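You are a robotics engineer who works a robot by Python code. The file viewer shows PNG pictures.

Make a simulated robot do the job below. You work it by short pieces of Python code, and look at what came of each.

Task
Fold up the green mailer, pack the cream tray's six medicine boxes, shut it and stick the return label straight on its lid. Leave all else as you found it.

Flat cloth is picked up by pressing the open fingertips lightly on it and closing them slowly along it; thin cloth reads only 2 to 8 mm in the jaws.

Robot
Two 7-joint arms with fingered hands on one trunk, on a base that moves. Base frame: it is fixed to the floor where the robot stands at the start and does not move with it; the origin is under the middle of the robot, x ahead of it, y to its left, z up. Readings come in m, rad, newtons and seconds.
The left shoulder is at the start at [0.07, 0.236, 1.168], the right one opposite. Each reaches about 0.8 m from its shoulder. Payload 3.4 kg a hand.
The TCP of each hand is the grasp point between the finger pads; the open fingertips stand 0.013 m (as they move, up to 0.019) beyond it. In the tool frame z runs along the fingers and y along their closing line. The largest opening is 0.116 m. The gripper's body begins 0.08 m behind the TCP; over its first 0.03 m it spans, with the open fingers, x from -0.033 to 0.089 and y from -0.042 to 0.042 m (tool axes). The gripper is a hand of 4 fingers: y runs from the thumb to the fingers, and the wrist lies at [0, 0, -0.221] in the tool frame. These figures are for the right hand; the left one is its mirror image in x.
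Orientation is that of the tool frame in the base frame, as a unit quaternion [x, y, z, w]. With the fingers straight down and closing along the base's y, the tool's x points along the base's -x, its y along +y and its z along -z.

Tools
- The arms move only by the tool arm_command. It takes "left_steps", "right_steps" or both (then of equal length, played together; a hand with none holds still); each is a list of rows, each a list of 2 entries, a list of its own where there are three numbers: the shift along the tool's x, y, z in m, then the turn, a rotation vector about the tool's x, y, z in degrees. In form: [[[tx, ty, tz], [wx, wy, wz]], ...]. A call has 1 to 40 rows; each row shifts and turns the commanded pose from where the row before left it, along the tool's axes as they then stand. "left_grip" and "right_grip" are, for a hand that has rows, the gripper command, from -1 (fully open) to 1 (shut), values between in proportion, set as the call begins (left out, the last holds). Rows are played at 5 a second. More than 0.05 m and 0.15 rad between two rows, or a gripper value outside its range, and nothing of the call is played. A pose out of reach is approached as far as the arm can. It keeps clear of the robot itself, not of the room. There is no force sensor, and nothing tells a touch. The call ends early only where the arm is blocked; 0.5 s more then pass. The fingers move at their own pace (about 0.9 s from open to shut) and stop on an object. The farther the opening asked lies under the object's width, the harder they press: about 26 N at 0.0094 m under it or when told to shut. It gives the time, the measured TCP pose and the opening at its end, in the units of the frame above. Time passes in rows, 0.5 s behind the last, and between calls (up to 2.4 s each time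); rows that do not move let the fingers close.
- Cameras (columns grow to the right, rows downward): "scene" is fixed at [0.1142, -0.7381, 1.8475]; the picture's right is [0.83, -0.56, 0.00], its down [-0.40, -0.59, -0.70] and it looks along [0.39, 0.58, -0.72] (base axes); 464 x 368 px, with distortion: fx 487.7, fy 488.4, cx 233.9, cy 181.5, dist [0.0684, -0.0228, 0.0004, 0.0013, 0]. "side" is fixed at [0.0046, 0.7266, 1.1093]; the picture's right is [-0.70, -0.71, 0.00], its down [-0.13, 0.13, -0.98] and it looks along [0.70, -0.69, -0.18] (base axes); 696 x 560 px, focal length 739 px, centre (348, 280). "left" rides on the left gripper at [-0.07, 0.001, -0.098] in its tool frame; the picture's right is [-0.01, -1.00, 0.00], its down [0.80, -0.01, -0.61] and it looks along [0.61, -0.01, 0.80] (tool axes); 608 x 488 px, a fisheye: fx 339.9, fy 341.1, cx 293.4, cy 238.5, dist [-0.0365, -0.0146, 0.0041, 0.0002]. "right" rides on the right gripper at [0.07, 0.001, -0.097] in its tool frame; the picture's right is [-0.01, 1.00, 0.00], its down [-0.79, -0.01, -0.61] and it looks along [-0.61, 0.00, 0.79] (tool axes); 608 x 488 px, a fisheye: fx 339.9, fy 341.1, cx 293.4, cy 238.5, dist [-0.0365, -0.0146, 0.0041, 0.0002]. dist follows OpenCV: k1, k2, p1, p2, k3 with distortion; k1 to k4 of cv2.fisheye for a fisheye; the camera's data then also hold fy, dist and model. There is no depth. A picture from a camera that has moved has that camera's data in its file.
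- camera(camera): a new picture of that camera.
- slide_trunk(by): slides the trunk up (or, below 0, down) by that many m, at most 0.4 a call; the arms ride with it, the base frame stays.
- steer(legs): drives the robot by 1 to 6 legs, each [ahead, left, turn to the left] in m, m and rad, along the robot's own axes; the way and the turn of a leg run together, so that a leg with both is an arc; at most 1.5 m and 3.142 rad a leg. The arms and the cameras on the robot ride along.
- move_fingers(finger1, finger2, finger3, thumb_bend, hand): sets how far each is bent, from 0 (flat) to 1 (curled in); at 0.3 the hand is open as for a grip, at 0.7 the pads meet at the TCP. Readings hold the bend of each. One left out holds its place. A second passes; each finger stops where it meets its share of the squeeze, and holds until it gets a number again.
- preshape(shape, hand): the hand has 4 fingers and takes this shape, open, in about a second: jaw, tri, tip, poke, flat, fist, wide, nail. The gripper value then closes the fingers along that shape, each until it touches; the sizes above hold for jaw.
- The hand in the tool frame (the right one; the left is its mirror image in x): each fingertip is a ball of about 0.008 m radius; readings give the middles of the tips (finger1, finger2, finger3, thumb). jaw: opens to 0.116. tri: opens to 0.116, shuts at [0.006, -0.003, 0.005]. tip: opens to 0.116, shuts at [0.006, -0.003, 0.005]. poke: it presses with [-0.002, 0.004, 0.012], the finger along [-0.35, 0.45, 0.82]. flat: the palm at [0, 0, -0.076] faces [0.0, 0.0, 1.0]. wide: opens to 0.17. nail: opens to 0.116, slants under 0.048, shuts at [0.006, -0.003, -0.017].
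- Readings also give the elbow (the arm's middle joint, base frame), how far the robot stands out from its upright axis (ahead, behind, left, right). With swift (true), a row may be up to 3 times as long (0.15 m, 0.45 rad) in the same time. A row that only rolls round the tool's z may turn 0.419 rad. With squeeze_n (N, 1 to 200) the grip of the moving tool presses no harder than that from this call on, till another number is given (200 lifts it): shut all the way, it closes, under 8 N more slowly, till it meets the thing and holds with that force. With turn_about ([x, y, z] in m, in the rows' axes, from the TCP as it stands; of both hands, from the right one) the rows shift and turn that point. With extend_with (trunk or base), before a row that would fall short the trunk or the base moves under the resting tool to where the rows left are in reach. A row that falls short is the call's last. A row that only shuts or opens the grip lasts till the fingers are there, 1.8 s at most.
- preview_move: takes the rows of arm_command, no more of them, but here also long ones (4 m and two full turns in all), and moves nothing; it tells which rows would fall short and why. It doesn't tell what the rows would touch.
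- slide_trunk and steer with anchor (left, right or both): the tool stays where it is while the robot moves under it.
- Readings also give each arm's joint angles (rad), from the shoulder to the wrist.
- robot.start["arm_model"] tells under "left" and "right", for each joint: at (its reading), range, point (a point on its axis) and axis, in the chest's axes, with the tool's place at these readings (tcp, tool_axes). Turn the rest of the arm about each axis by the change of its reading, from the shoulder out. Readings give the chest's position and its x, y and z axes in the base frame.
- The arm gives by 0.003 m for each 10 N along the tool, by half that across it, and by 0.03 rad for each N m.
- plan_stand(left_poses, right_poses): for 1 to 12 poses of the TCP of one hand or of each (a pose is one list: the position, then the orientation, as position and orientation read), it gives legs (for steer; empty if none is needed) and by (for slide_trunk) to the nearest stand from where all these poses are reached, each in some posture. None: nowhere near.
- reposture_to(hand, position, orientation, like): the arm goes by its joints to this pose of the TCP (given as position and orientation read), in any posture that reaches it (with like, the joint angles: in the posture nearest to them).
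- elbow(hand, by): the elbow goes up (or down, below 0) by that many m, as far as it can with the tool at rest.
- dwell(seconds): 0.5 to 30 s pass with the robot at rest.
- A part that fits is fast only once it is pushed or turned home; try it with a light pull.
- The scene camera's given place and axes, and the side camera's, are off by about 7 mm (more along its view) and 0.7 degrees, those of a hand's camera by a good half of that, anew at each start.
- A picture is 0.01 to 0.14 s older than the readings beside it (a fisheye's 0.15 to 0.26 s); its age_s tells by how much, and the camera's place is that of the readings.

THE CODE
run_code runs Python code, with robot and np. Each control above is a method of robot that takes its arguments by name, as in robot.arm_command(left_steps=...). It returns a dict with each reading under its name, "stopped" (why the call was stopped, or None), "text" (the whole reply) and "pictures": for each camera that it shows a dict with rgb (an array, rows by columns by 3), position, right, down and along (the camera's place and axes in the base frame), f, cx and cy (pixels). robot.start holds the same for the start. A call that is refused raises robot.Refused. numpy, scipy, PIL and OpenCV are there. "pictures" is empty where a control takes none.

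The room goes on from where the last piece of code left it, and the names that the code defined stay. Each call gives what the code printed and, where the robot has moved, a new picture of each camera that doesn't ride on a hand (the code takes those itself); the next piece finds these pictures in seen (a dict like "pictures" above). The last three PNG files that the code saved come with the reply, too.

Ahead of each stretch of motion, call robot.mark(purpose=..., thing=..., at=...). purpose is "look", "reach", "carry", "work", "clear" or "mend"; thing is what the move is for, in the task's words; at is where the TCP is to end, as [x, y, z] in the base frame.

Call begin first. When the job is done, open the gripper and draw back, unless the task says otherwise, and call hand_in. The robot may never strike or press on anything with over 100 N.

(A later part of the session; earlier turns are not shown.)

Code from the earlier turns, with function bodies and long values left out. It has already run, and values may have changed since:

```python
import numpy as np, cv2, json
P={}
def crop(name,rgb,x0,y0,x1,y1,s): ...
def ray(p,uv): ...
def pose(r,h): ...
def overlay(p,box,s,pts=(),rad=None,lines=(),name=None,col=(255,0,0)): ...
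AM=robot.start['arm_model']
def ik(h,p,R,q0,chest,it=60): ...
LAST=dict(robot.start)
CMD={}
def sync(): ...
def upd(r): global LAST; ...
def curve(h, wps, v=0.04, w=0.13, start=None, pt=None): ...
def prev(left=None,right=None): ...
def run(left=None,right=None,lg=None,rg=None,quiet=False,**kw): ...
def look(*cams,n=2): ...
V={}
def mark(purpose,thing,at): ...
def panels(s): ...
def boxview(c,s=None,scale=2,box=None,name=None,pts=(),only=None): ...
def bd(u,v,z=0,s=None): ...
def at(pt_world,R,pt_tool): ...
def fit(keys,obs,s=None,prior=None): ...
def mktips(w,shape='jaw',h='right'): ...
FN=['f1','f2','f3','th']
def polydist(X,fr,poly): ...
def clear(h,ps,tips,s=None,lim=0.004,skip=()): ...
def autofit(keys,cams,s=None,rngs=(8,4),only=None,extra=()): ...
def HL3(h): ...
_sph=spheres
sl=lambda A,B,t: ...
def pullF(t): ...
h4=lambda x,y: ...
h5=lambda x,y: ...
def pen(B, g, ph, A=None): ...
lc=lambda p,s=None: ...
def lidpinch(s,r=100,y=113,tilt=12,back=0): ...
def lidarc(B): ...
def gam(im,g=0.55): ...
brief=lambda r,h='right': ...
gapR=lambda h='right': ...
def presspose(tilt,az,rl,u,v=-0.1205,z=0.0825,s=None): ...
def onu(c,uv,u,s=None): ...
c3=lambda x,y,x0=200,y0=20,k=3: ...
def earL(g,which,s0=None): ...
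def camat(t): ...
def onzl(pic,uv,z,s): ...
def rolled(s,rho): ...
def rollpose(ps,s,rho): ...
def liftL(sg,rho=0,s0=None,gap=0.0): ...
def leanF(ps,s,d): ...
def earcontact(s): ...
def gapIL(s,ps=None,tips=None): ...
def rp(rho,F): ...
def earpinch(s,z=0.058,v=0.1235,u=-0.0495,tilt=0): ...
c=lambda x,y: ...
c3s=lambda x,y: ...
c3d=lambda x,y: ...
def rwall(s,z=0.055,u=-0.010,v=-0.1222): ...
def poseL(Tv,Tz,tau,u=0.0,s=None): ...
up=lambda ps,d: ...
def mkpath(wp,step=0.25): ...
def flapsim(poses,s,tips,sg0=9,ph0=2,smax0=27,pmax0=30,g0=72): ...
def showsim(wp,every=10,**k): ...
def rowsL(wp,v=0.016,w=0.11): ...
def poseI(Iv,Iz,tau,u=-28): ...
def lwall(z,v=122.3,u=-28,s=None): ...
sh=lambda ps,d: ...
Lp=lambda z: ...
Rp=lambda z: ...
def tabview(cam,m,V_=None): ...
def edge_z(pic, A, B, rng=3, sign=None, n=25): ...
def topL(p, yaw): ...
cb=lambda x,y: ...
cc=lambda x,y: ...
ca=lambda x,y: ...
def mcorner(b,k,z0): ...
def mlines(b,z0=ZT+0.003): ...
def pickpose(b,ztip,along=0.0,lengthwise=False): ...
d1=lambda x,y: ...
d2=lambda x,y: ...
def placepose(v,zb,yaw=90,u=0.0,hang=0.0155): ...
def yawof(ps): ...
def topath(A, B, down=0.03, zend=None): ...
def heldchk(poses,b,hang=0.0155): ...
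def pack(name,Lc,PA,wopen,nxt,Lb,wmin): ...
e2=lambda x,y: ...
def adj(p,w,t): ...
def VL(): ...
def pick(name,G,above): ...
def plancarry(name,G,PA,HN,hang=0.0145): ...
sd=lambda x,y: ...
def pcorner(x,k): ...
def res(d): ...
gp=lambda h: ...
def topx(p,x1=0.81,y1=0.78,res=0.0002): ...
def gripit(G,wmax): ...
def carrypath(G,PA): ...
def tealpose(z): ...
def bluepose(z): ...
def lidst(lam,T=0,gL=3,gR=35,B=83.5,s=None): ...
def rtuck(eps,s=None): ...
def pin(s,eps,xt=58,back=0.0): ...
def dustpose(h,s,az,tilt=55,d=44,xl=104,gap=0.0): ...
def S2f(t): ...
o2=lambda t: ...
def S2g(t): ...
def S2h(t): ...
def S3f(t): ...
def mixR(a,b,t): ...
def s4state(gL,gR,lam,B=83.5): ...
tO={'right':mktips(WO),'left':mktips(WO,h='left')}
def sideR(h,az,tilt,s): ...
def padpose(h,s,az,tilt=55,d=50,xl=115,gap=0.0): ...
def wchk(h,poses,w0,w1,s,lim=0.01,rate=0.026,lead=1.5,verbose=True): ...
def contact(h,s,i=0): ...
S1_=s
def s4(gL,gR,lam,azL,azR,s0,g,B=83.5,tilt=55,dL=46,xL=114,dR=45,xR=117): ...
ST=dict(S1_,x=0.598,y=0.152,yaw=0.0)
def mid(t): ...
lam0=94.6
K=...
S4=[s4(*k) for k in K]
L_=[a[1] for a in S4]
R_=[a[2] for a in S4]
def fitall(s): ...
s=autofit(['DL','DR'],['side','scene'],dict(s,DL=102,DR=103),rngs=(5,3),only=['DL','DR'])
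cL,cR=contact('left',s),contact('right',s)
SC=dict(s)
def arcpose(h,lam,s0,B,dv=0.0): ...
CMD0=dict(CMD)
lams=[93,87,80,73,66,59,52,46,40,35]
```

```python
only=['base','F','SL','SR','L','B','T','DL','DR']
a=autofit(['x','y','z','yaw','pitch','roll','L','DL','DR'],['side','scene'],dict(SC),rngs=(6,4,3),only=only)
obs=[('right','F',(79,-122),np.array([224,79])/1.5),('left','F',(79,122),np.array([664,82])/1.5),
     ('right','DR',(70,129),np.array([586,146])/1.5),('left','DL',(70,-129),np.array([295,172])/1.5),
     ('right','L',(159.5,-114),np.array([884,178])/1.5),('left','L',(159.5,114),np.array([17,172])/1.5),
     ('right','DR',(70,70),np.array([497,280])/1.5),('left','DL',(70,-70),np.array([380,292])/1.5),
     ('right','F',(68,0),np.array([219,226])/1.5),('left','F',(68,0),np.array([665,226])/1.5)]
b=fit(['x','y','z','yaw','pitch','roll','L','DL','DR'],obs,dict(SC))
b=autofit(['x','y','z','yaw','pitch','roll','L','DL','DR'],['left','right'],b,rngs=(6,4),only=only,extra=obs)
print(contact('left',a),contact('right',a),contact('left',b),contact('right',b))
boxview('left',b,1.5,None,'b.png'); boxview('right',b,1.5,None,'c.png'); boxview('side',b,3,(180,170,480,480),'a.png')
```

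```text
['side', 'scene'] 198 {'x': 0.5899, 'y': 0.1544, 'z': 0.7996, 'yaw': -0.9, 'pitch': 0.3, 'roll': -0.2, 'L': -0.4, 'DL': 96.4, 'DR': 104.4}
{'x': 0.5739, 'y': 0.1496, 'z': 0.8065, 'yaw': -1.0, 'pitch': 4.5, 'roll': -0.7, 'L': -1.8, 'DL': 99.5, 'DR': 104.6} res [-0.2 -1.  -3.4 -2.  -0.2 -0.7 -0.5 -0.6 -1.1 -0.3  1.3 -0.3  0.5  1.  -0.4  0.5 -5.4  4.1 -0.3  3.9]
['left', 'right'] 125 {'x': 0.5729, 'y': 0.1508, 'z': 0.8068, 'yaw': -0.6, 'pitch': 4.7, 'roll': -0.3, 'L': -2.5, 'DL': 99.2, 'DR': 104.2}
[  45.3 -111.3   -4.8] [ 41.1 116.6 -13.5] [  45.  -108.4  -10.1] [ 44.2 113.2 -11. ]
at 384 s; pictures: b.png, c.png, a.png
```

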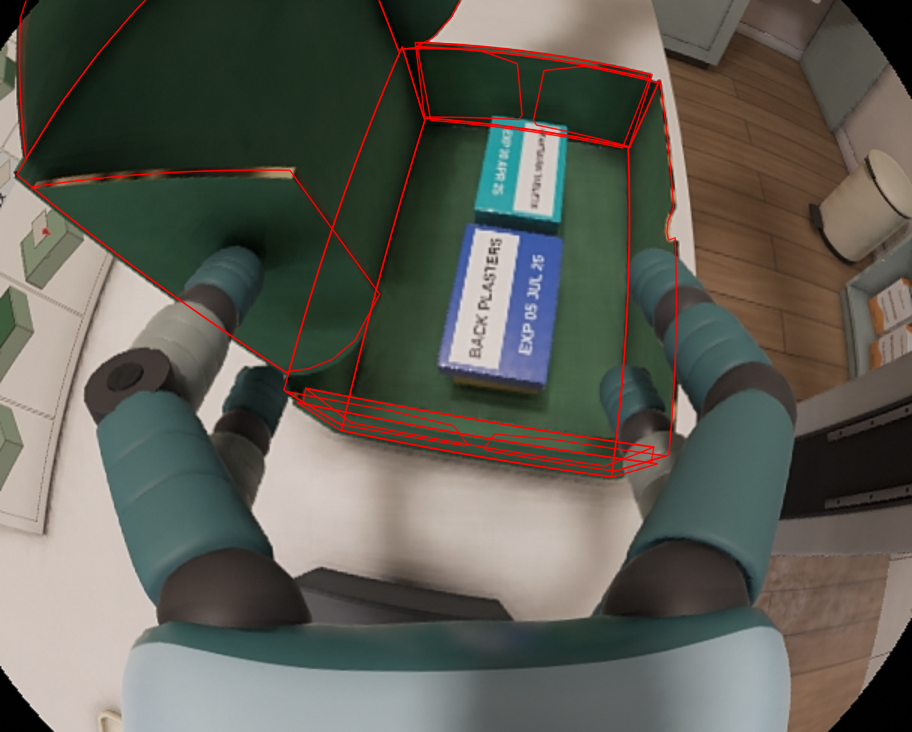

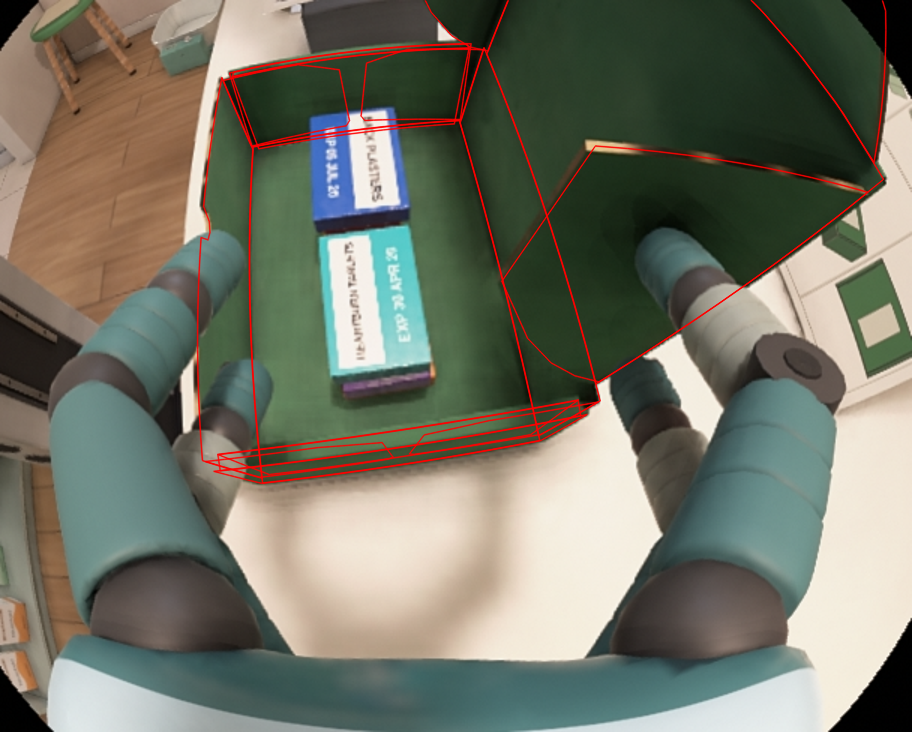

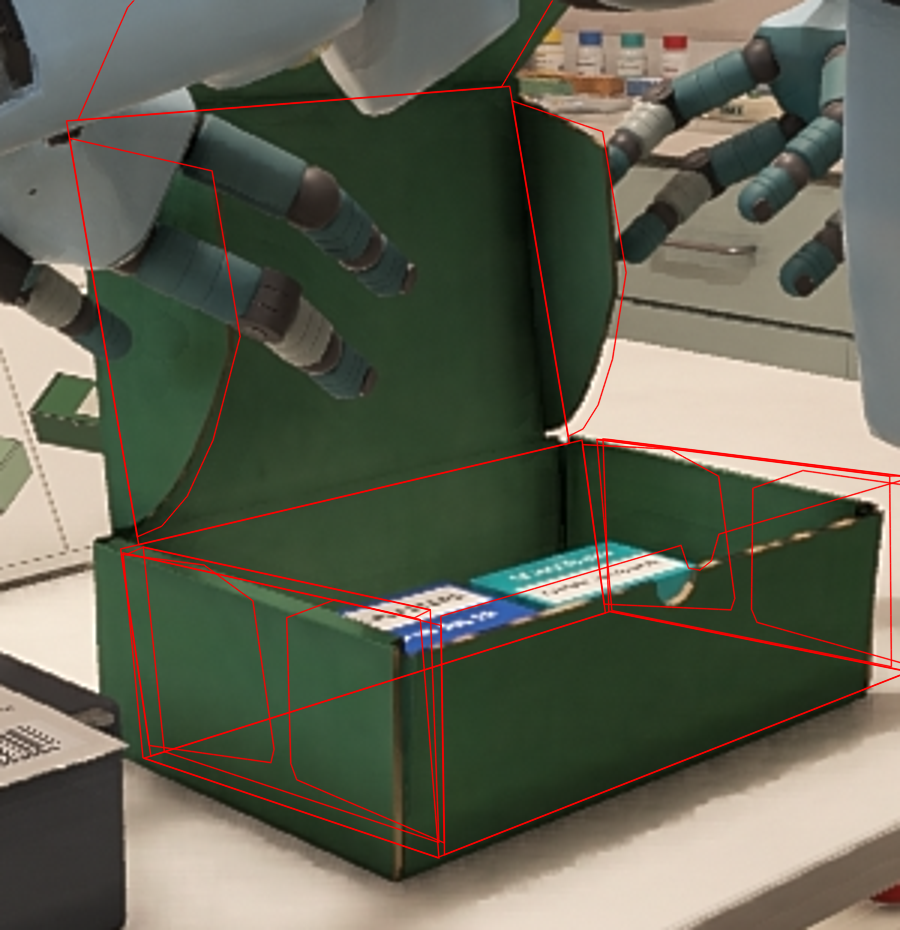

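```python
SC=dict(SC,x=0.590,y=0.1518,yaw=-0.7,L=-0.3,DL=99.5,DR=104,pitch=0,roll=0)
print(contact('left',SC),contact('right',SC))
def arcpose(h,lam,s0,B,dv=0.0,tilt=55,az=80):
    s_=dict(s0,B=B,L=180-B-lam); pan='DL' if h=='left' else 'DR'
    O0,R0_=panels(s0)[1][pan]; O,R=panels(s_)[1][pan]
    tp=CMD0[h][0]+CMD0[h][1]@tO[h][0]; loc=(tp-O0)@R0_
    return s_,at(O+R@loc+bd(0,dv*(1 if h=='left' else -1),0,s0),sideR(h,az,tilt,ST),tO[h][0])
KA=[(93,0,55,80),(87,0,55,80),(80,0.0005,54,80),(73,0.001,53,80.5),(67,0.001,52,81),(60,0.0015,50,82),(53,0.002,48,83),(46,0.0025,47,84),(39,0.003,46,84),(34,0.003,45,84),(32,0.003,45,84)]
AL_=[arcpose('left',k[0],SC,83.5,*k[1:]) for k in KA]; AR_=[arcpose('right',k[0],SC,83.5,*k[1:]) for k in KA]
for (s_,l),(_,r) in zip(AL_,AR_): print(np.round(l[0],4),np.round(r[0],4),clear('left',l,tO['left'],s_,0.012),clear('right',r,tO['right'],s_,0.012))
if prev([a[1] for a in AL_],[a[1] for a in AR_]):
    mark('work','mailer lid',AR_[4][1][0])
    run([a[1] for a in AL_[:5]],[a[1] for a in AR_[:5]])
    s=fitall(AL_[4][0]); print(contact('left',s),contact('right',s))
```

```text
[  42.7 -111.2   -9.9] [ 41.2 117.2 -10.1]
[0.5886 0.2726 0.9791] [0.5896 0.0315 0.9823] {'DL': ('f1_nail', -0.2)} {'DR': ('f1_nail', -0.1)}
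[0.5767 0.2727 0.9745] [0.5774 0.0317 0.9781] {'DL': ('f1_nail', -0.2)} {'DR': ('f1_nail', -0.1)}
[0.5636 0.2736 0.9679] [0.5638 0.0311 0.9718] {'DL': ('f1_tip', 0.4)} {'DR': ('f1_nail', 0.4)}
[0.5515 0.2749 0.9597] [0.5512 0.0301 0.964 ] {'DL': ('f1_tip', 0.8)} {'DR': ('f1_nail', 1.0)}
[0.542  0.2757 0.9515] [0.5412 0.0295 0.9561] {'DL': ('f1_tip', 0.8)} {'DR': ('f1_nail', 1.1)}
[0.5322 0.2777 0.9411] [0.5308 0.0278 0.9459] {'DL': ('f1_tip', 1.3)} {'DR': ('f1_nail', 1.6)}
[0.5237 0.2796 0.9296] [0.5218 0.0261 0.9345] {'DL': ('f1_tip', 1.8)} {'DR': ('f1_nail', 2.3)}
[0.5169 0.2814 0.9168] [0.5144 0.0245 0.9218] {'DL': ('f1_tip', 2.3)} {'DR': ('f1_nail', 2.9)}
[0.5116 0.2821 0.9033] [0.5084 0.0239 0.9083] {'DL': ('f1_tip', 2.8), 'SL': ('f2_tip', 11.5), 'AL': ('f2_tip', 11.5)} {'DR': ('f1_tip', 3.5)}
[0.5088 0.2823 0.8934] [0.5052 0.0238 0.8983] {'DL': ('f1_tip', 2.8), 'SL': ('f2_tip', 9.9), 'AL': ('f2_tip', 9.9)} {'DR': ('f1_tip', 3.5), 'SR': ('f2_tip', 8.0), 'AR': ('f2_tip', 8.0)}
[0.5079 0.2823 0.8892] [0.5042 0.0238 0.8941] {'DL': ('f1_tip', 2.8), 'SL': ('f2_tip', 10.0), 'AL': ('f2_tip', 10.6), 'IL': ('f1_tip', 11.6)} {'DR': ('f1_tip', 3.5), 'SR': ('f2_tip', 7.5), 'AR': ('f2_tip', 7.5)}
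every row is in reach
t 385.7
left p [0.5424 0.2753 0.9509] err mm [ 0.4 -0.4 -0.6] deg [-0.4 -0.1  0.1] w 0.0908 q [ 0.72  1.18 -0.92  2.36 -1.52  0.81 -2.05] elb [0.34 0.7  1.07]
right p [0.5409 0.0292 0.9576] err mm [-0.3 -0.3  1.5] deg [ 0.2  0.  -0.4] w 0.0884 q [ 1.25  1.65 -1.46  2.26  2.3  -0.86  0.38] elb [ 0.25 -0.29  1.15]
['side', 'scene'] 123 {'x': 0.5901, 'y': 0.1548, 'yaw': -0.2, 'L': 29.4}
[  44.1 -112.2   -6. ] [ 39.2 118.7 -15. ]
at 386 s; pictures: scene, side, a.png, b.png, c.png
```

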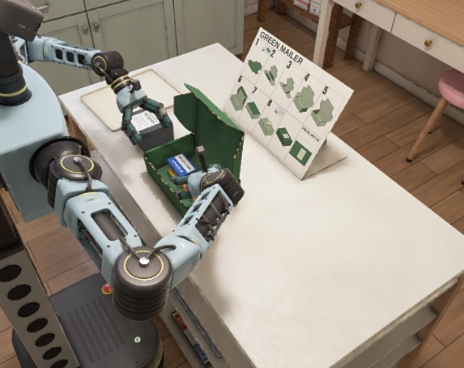

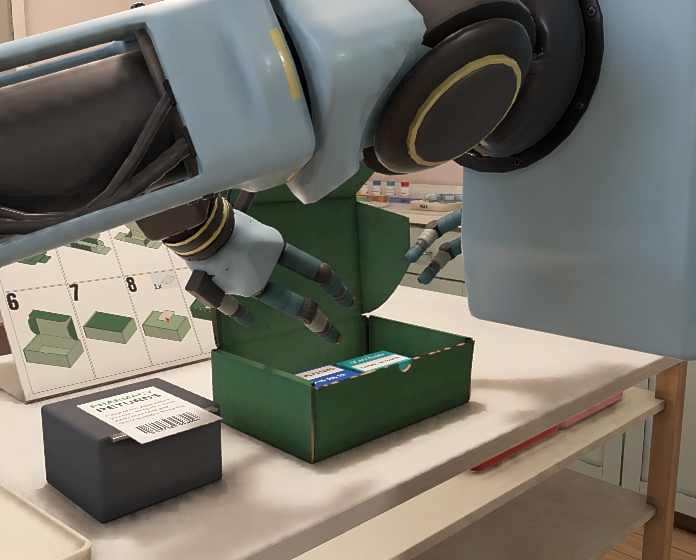

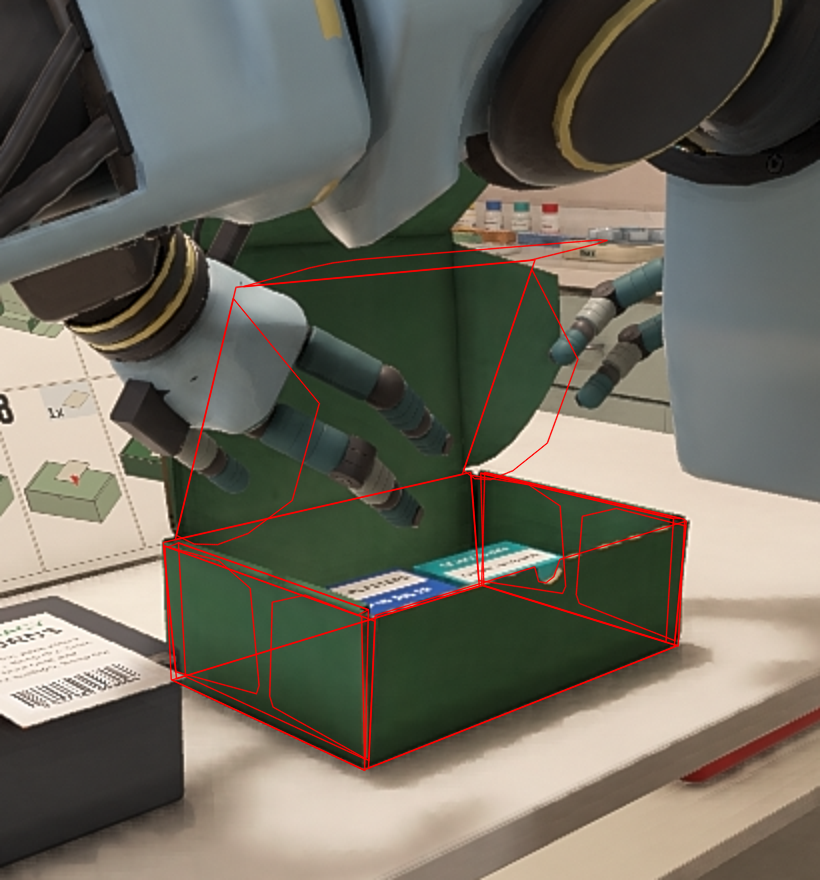

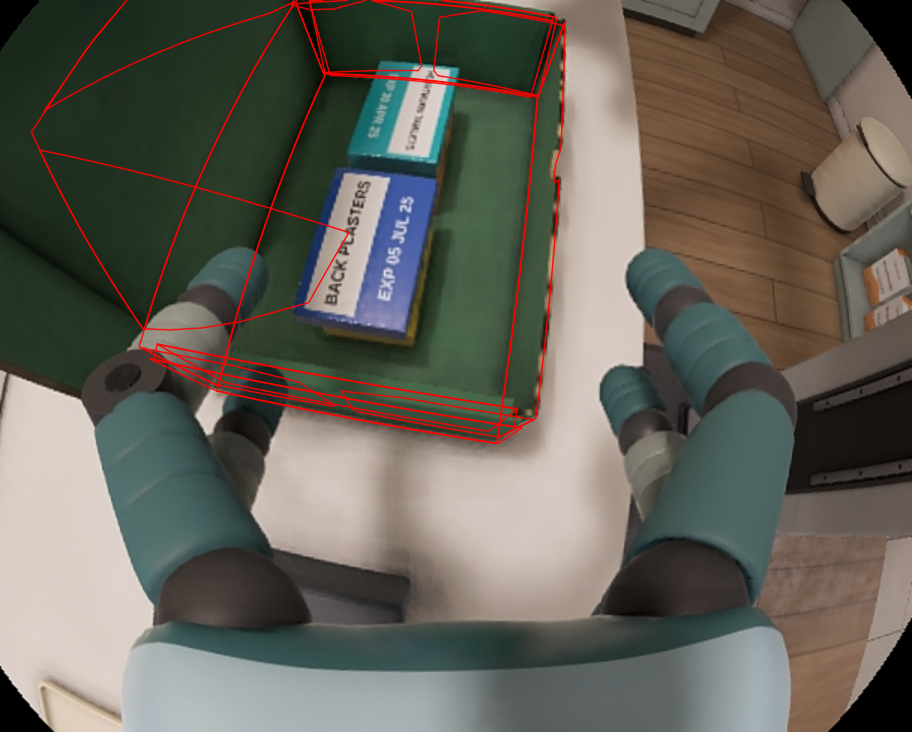

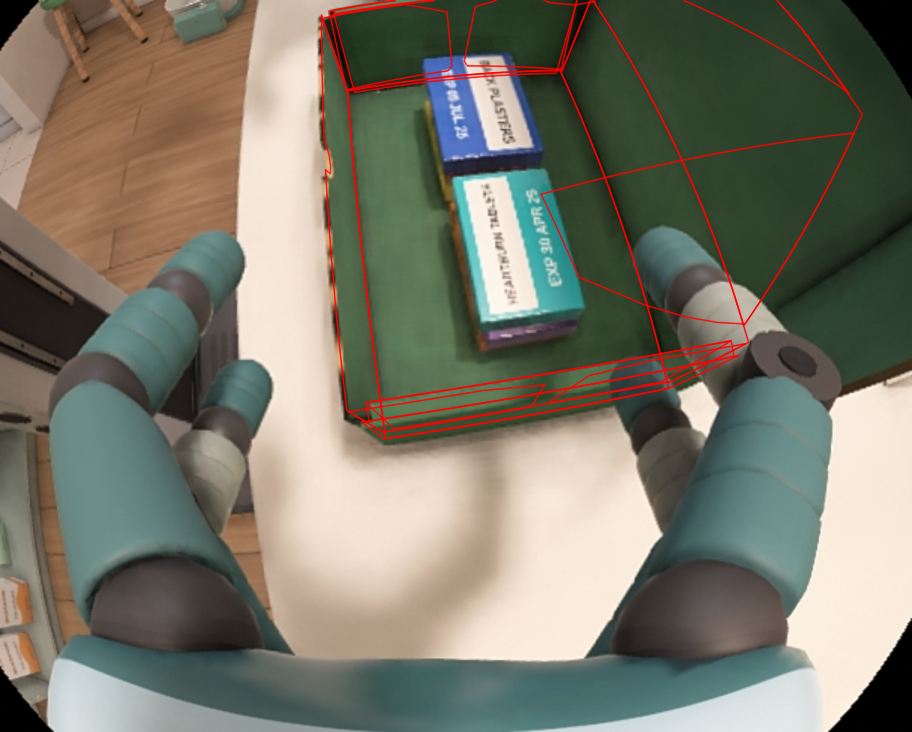

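```python
s=dict(SC,L=3,DL=50,DR=52)
s=autofit(['x','y','yaw','L','T','DL','DR'],['side','scene'],s,rngs=(6,4,3))
s2=autofit(['x','y','yaw'],['left','right'],s,rngs=(6,4,3),only=['base','F','SL','SR','AL','AR'])
boxview('side',s,3,(180,150,480,480),'a.png'); boxview('scene',s,4,(110,60,290,240),'b.png')
crop('c.png',P['side']['rgb'],270,240,370,350,9)
print(robot.start['text'][:1500]); print([ (k,LAST[k]) for k in LAST if 'trunk' in k or 'chest' in k])
```

```text
['side', 'scene'] 291 {'x': 0.5908, 'y': 0.1537, 'yaw': -0.5, 'L': 1.2, 'T': 54.1, 'DL': 54.0, 'DR': 55.4}
['left', 'right'] 66 {'x': 0.5902, 'y': 0.1518, 'yaw': -0.3}
t: 0.0
left_position: [0.4746, 0.3461, 1.073]
left_orientation: [0.0, 1.0, 0.0, -0.001]
left_width: 0.1163
left_shape: jaw
left_bend: [0.3, 0.3, 0.3, 0.3]
left_fingertips: [[-0.019, 0.0658, 0.0051], [0.0195, 0.0658, 0.0051], [0.0194, -0.0665, 0.005], [-0.0192, -0.0657, 0.0046]]
left_joint angles: [1.464, 1.072, -1.038, 1.641, -1.595, 2.011, -1.019]
left_elbow: [0.221, 0.4649, 1.1662]
right_position: [0.4052, -0.0725, 1.0906]
right_orientation: [0.0, 1.0, 0.0, -0.001]
right_width: 0.1161
right_shape: jaw
right_bend: [0.3, 0.3, 0.3, 0.3]
right_fingertips: [[0.0188, 0.0666, 0.0046], [-0.019, 0.0661, 0.0048], [-0.0194, -0.0656, 0.0052], [0.019, -0.066, 0.0051]]
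right_joint angles: [1.573, 0.468, -1.114, 1.833, 1.698, -2.011, -0.176]
right_elbow: [0.325, -0.3385, 1.1839]
trunk travel left (down, up): [-0.675, 0.265]
robot x, y, heading: [0.0025, 0.0017, -0.002]
stands out: [0.572, 0.263, 0.536, 0.404]
chest position: [0.0037, 0.0014, 1.1683]
chest axes: [[1.0, 0.0, -0.0029], [0.0, 1.0, -0.0009], [0.0029, 0.0009, 1.0]]
[('trunk travel left (down, up)', [-0.655, 0.285]), ('chest position', [0.1776, 0.2198, 1.1508]), ('chest axes', [[1.0, -0.0033, -0.0017], [0.0033, 1.0, 0.0004], [0.0017, -0.0004, 1.0]])]
at 386 s; pictures: a.png, b.png, c.png
```

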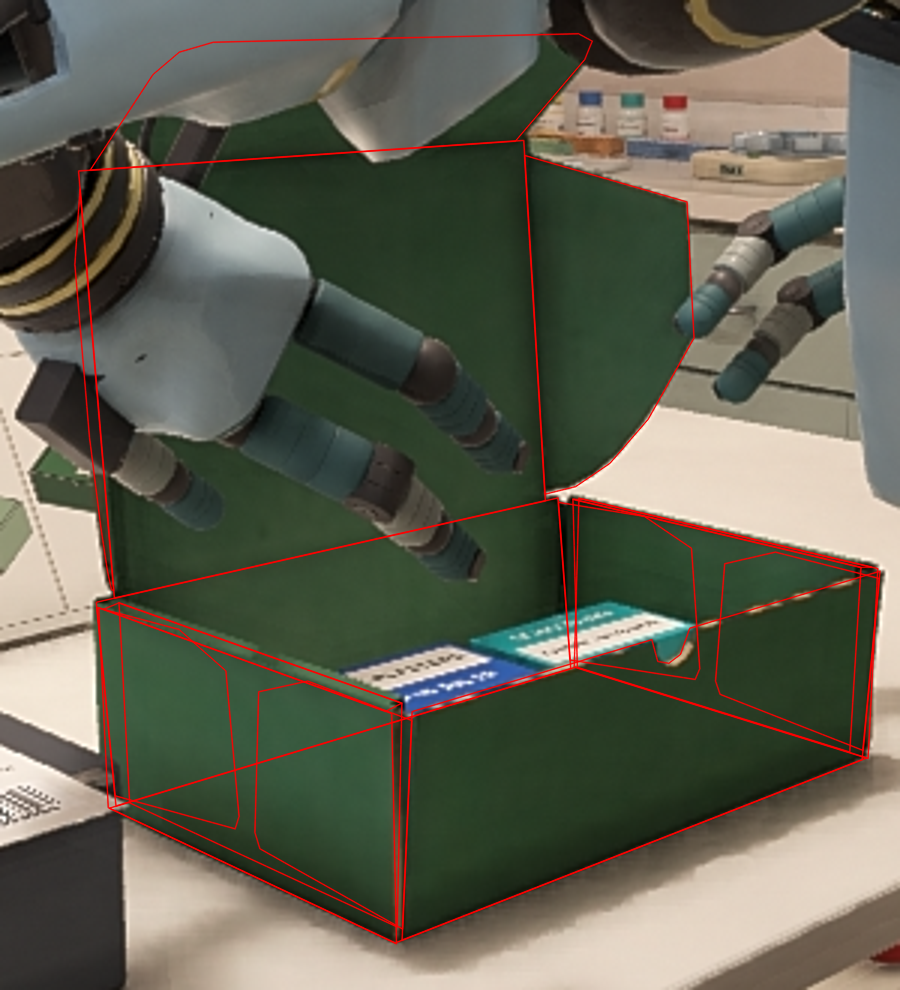

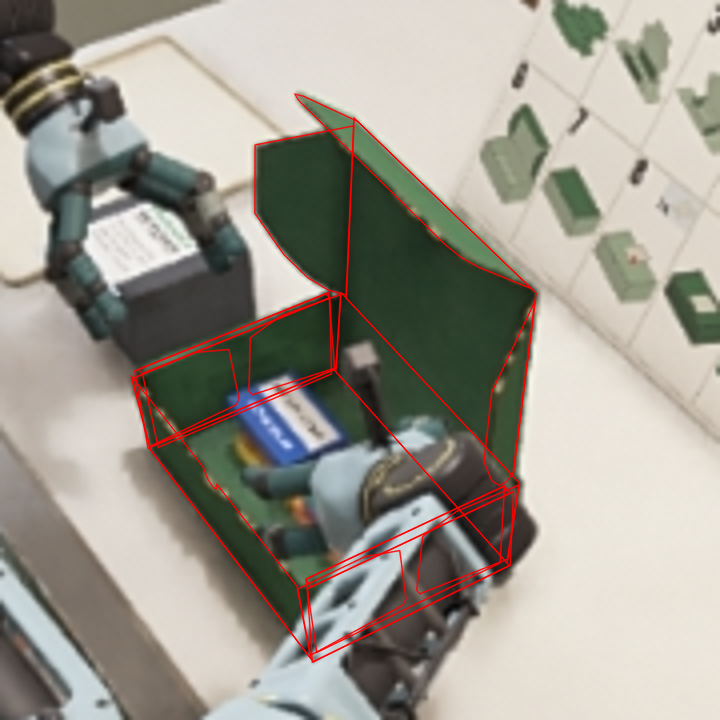

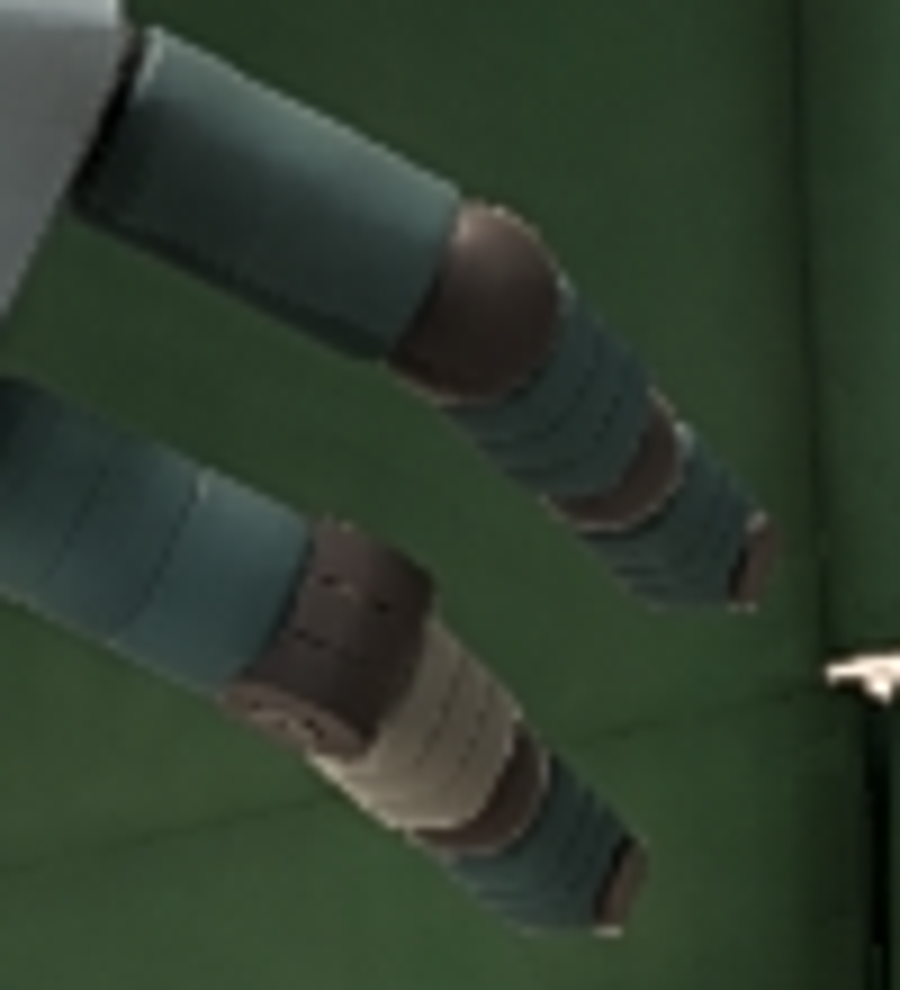

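```python
def tool_pt(c,uv,xt):
    p=V[c]; d=ray(p,np.array(uv,float)).ravel(); P0,R=pose(LAST,c); o=(p['position']-P0)@R; d=d@R
    t=(xt-o[0])/d[0]; return np.round((o+t*d)*1000,1)
for n,uv in (('knee',(793,372)),('dip',(700,290)),('tip',(665,257)),('th knee',(95,392)),('th dip',(182,296)),('th tip',(217,259))):
    print(n,tool_pt('right',np.array(uv)/1.5,0.019))
print(np.round(np.array(LAST['right_fingertips'])*1000,1))
P0,R=pose(LAST,'right')
pts=[P0+R@np.array(t) for t in LAST['right_fingertips']]
overlay(V['right'],(390,130,590,330),4.5,pts=pts,rad=0.008,name='a.png')
P0,R=pose(LAST,'left')
pts=[P0+R@np.array(t) for t in LAST['left_fingertips']]
overlay(V['side'],(270,240,370,350),9,pts=pts,rad=0.008,name='b.png')
overlay(V['scene'],(110,85,190,155),11,pts=pts,rad=0.008,name='c.png')
```

```text
knee [ 19.   61.6 -34.9]
dip [19.  53.1 -6.9]
tip [19.  50.6  8.3]
th knee [ 19.  -60.5 -40. ]
th dip [ 19.  -55.9  -9.1]
th tip [ 19.  -54.2   7.7]
[[ 19.1  52.4   4.5]
 [-18.9  52.6   4.5]
 [-19.  -52.6   4.6]
 [ 18.7 -52.7   4.7]]
at 386 s; pictures: a.png, b.png, c.png
```

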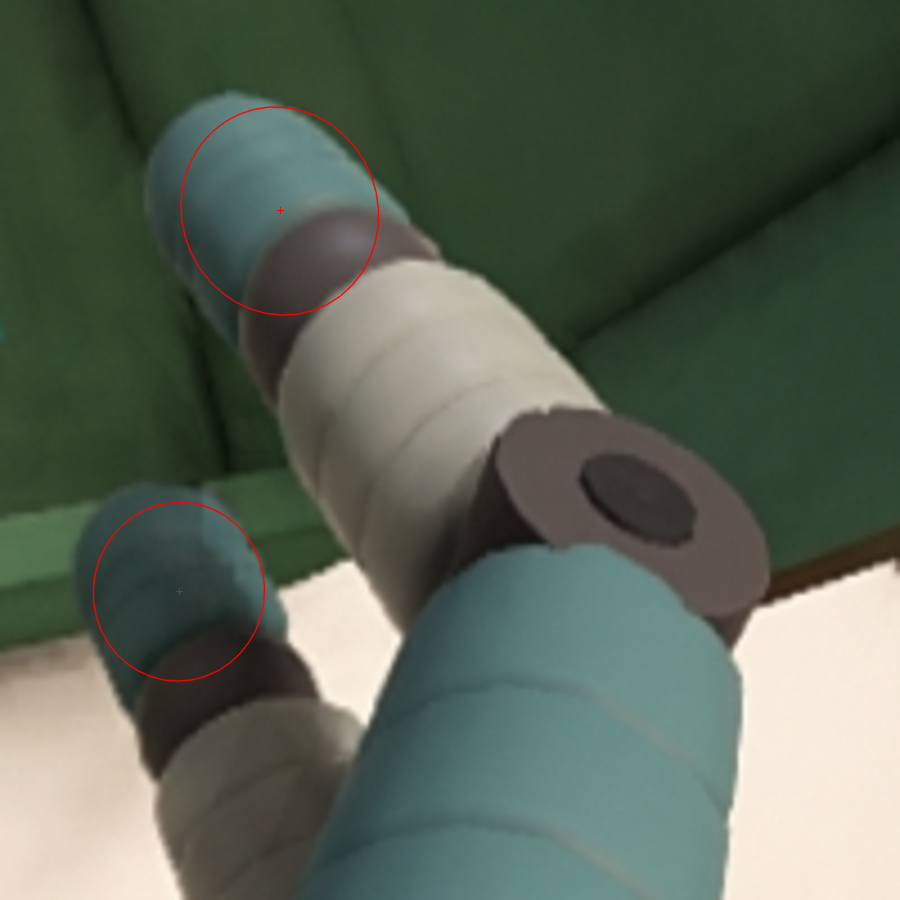

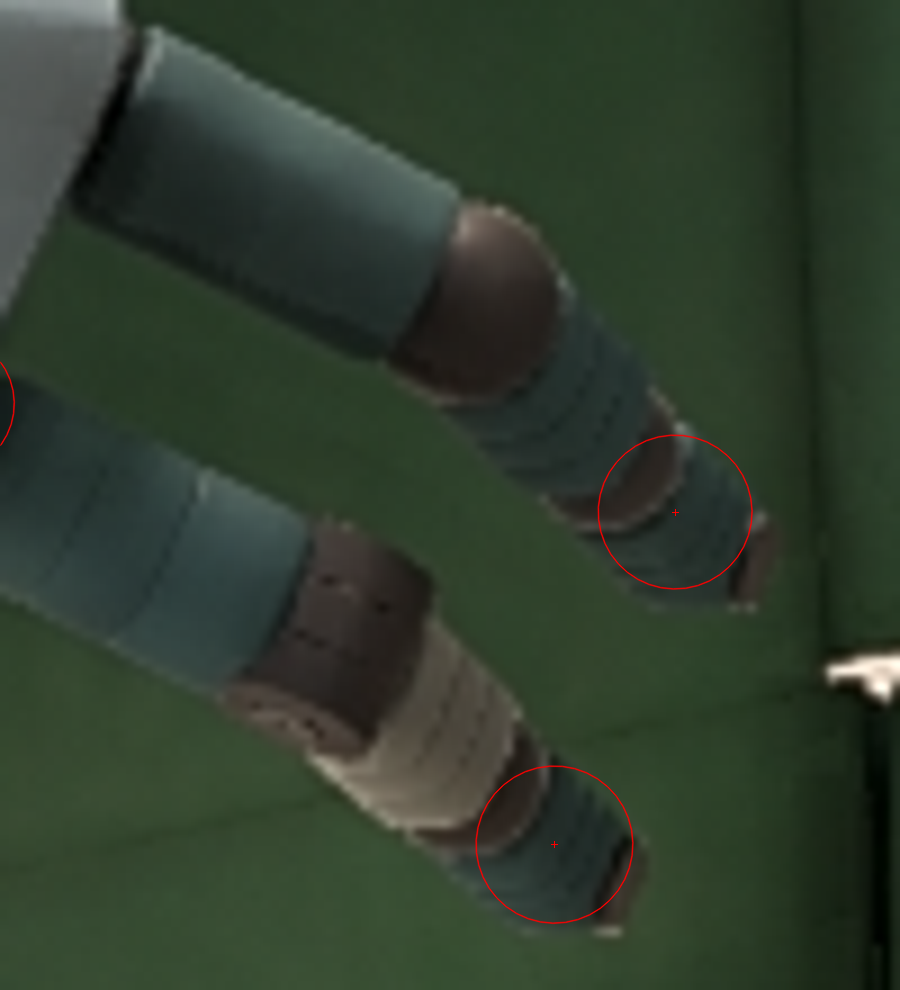

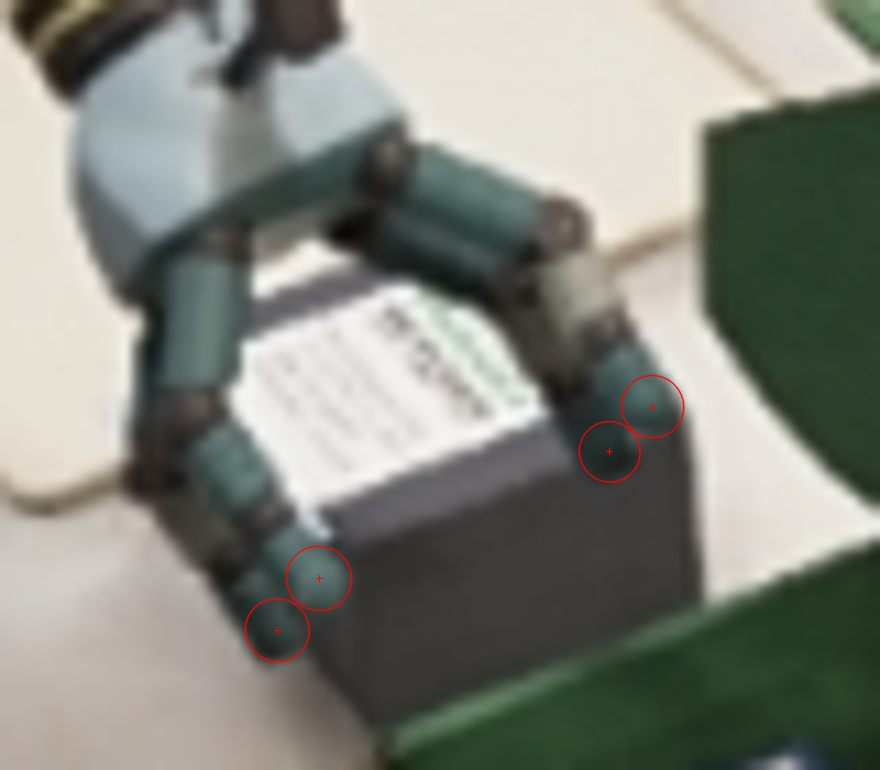

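```python
def fingers(tips):
    out=[]
    for t in tips:
        t=np.array(t,float); sg=1 if len(out)<2 else -1
        b=np.array([0.028,-0.082]); e=np.array([t[1]*sg,t[2]]); L1,L2=0.055,0.043; D=min(np.linalg.norm(e-b),L1+L2-1e-5); ud=(e-b)/np.linalg.norm(e-b)
        a=(L1*L1-L2*L2+D*D)/(2*D); k=b+a*ud+np.sqrt(max(L1*L1-a*a,0))*np.array([ud[1],-ud[0]])
        f=lambda q:np.array([t[0],q[0]*sg,q[1]]); out.append((f(b),f(k),f(e)))
    return out
def spheres(h,tips):
    C,Rr,N=_sph(h,tips); C=list(C);Rr=list(Rr); N=list(N)
    for i,(n,(b,k,e)) in enumerate(zip(FN,fingers(tips))):
        dd=(e-k)/np.linalg.norm(e-k); sg=1 if i<2 else -1; back=sg*np.array([0,dd[2],-dd[1]])
        for x in (-0.0033,0.0033): C.append(e+0.0068*dd+0.0066*back+[x,0,0]); Rr.append(0.0012); N.append(n+'_nail')
    return np.array(C),np.array(Rr),N
WO=0.116; tO={'right':mktips(WO),'left':mktips(WO,h='left')}
SD=dict(s,x=0.5903,y=0.152,yaw=-0.4,L=1.2,DL=54.5,DR=55)
def near(h,ps,tips,s,pan,k=4):
    C,Rr,N=spheres(h,tips); polys,FR=panels(s); d=polydist(ps[0]+C@ps[1].T,FR[pan],polys[pan])-Rr; o={}
    for n,x in zip(N,d): o[n]=min(o.get(n,1),x)
    return [(a,round(float(v)*1000,1)) for a,v in sorted(o.items(),key=lambda a:a[1])[:k]]
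def s4(g,lam,gap,az=68,tilt=52,d=39,xl=119,s0=None,B=83.5):
    s_=lidst(lam,54,g,g,B,s0 or SD)
    return s_,padpose('left',s_,az,tilt,d,xl,gap),padpose('right',s_,az,tilt,d,xl,gap)
print([np.round(r,2).tolist() for r in np.array(AM['left']['range'])])
chest=(np.array(LAST['chest position'])+[0,0,0.08],np.array(LAST['chest axes']).T)
qL=np.array(LAST['left_joint angles']); qR=np.array(LAST['right_joint angles'])
for g,lam in ((55,95.3),(70,95.3),(92,95.3),(92,75),(92,55),(92,40),(92,30)):
    s_,l,r=s4(g,lam,0); qL,eL=ik('left',*l,qL,chest); qR,eR=ik('right',*r,qR,chest)
    print(g,lam,near('right',r,tO['right'],s_,'DR'),clear('left',l,tO['left'],s_,0.015,skip=('DL',)),clear('right',r,tO['right'],s_,0.015,skip=('DR',)))
    print('   ',np.round(l[0],3),np.round(qL,2),round(eL,4),np.round(qR,2),round(eR,4))
```

```text
[[-1.15, 2.97], [-0.4, 2.57], [-2.57, 2.57], [0.03, 2.51], [-2.86, 2.86], [-2.01, 2.01], [-3.0, 3.0]]
55 95.3 [('f1_tip', -0.0), ('f1_dist', 1.4), ('f1_mid', 5.6), ('f1_nail', 9.4)] {} {}
    [0.599 0.286 0.986] [ 0.68  1.11 -0.99  2.22 -1.76  0.7  -1.88] 0.0001 [ 1.17  1.53 -1.53  2.13  2.17 -0.61  0.5 ] 0.0001
70 95.3 [('f1_tip', 0.0), ('f1_dist', 2.6), ('f1_nail', 6.8), ('f1_mid', 10.3)] {} {}
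    [0.592 0.278 0.986] [ 0.67  1.1  -1.    2.24 -1.82  0.71 -1.83] 0.0 [ 1.17  1.54 -1.54  2.16  2.13 -0.59  0.54] 0.0
92 95.3 [('f1_tip', 0.0), ('f1_nail', 3.1), ('f1_dist', 3.9), ('f1_mid', 15.6)] {} {}
    [0.586 0.264 0.987] [ 0.68  1.06 -1.01  2.26 -1.9   0.72 -1.75] 0.0 [ 1.17  1.52 -1.54  2.21  2.06 -0.56  0.62] 0.0
92 75 [('f1_tip', 0.0), ('f1_nail', 3.1), ('f1_dist', 3.9), ('f1_mid', 15.4)] {} {}
    [0.545 0.264 0.97 ] [ 0.58  1.14 -1.05  2.38 -2.05  0.65 -1.66] 0.0001 [ 1.11  1.63 -1.6   2.32  2.04 -0.47  0.56] 0.0
92 55 [('f1_tip', 0.0), ('f1_nail', 3.1), ('f1_dist', 3.8), ('f1_mid', 15.2)] {} {}
    [0.514 0.264 0.94 ] [ 0.45  1.17 -1.09  2.42 -2.24  0.58 -1.59] 0.0 [ 1.04  1.66 -1.69  2.36  2.05 -0.37  0.43] 0.0001
92 40 [('f1_tip', 0.0), ('f1_nail', 3.2), ('f1_dist', 3.8), ('f1_mid', 15.0)] {'SL': ('f2_tip', 14.2), 'AL': ('f2_tip', 14.2)} {'SR': ('f2_tip', 13.7), 'AR': ('f2_tip', 13.7)}
    [0.498 0.264 0.911] [ 0.37  1.16 -1.13  2.4  -2.36  0.51 -1.57] 0.0 [ 1.    1.64 -1.77  2.34  2.1  -0.29  0.29] 0.0001
92 30 [('f1_tip', -0.0), ('f1_nail', 3.2), ('f1_dist', 3.7), ('f1_mid', 14.9)] {'EFL': ('f2_tip', 12.3), 'SL': ('f2_tip', 8.0), 'AL': ('f2_tip', 8.7), 'IL': ('f1_tip', 14.8)} {'EFR': ('f2_tip', 12.3), 'SR': ('f2_tip', 7.4), 'AR': ('f2_tip', 8.0), 'IR': ('f2_tip', 14.1)}
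    [0.491 0.264 0.89 ] [ 0.32  1.14 -1.15  2.36 -2.42  0.47 -1.58] 0.0 [ 0.97  1.6  -1.82  2.29  2.19 -0.24  0.15] 0.0001
at 386 s; pictures: none, as the robot has not moved
```

```python
DZ=0.08
l0=(CMD['left'][0]+[0,0,DZ],CMD['left'][1]); r0=(CMD['right'][0]+[0,0,DZ],CMD['right'][1])
for dz in (0.02,0.04,0.06,0.08):
    print(dz,clear('left',(CMD['left'][0]+[0,0,dz],l0[1]),mktips(0.09,h='left'),SD,0.02),clear('right',(CMD['right'][0]+[0,0,dz],r0[1]),mktips(0.09),SD,0.02))
_,pL,pR=s4(55,95.3,0.003)
def way(h,p0,pe):
    m=1 if h=='left' else -1
    return curve(h,[(np.array([0.548,0.152+m*0.168,1.030]),sl(p0[1],pe[1],0.45)),(np.array([0.590,0.152+m*0.172,1.012]),sl(p0[1],pe[1],0.85)),(pe[0]+[0.006,m*0.012,0.004],pe[1]),pe],v=0.035,w=0.13,start=p0)
l2=way('left',l0,pL); r2=way('right',r0,pR)
print(len(l2),len(r2)); wchk('left',l2,0.09,0.116,SD,0.02); wchk('right',r2,0.09,0.116,SD,0.02)
```

```text
0.02 {} {}
0.04 {} {}
0.06 {} {}
0.08 {} {}
5 5
left 4 [0.601 0.288 0.986] {'DL': ('f1_tip', 2.7)}
right 4 [0.599 0.016 0.986] {'DR': ('f1_tip', 3.0)}
at 386 s; pictures: none, as the robot has not moved
```

```python
mark('mend','mailer dust flaps',pR[0])
r=upd(robot.slide_trunk(by=DZ)); print(r['stopped']); sync()
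l2=way('left',CMD['left'],pL); r2=way('right',CMD['right'],pR)
m=min(wchk('left',l2[:-1],0.09,0.116,SD,0.02),wchk('right',r2[:-1],0.09,0.116,SD,0.02))
S4=[s4(g,95.3,gp) for g,gp in ((60,0),(69,-0.0003),(78,-0.0005),(87,-0.0007),(92,-0.0008))]
L_=[a[1] for a in S4]; R_=[a[2] for a in S4]
if m>0.008 and prev(l2+L_,r2+R_):
    run(l2,r2,lg=-1,rg=-1,quiet=True)
    mark('work','mailer dust flaps',R_[-1][0])
    run(L_,R_)
    s=fitall(S4[-1][0]); print(contact('left',s),contact('right',s))
    for h in ('left','right'): print(np.round(np.array(LAST[h+'_fingertips'])*1000,1).tolist())
```

```text
None
every row is in reach
t 390.4
left p [0.5865 0.2629 0.987 ] err mm [0.5 0.  0. ] deg [ 0.  -0.1  0.2] w 0.116 q [ 0.67  1.06 -1.    2.29 -1.92  0.74 -1.72] elb [0.36 0.68 1.12]
right p [0.5855 0.0402 0.9872] err mm [ 1.  -1.   0.2] deg [ 0.   0.1 -0.4] w 0.1161 q [ 1.12  1.55 -1.48  2.23  2.05 -0.56  0.64] elb [ 0.28 -0.29  1.21]
['side', 'scene'] 187 {'x': 0.5902, 'y': 0.1536, 'yaw': -0.7, 'L': 2.5}
[  34.9 -122.1   -9.2] [ 33.  120.3 -12.9]
[[-19.8, 68.3, 2.9], [18.5, 66.2, 5.1], [18.8, -66.0, 4.2], [-19.3, -65.6, 4.9]]
[[18.4, 68.2, 4.1], [-19.1, 66.8, 4.8], [-19.1, -66.1, 5.5], [18.6, -65.8, 4.9]]
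at 391 s; pictures: scene, side, a.png, b.png, c.png
```

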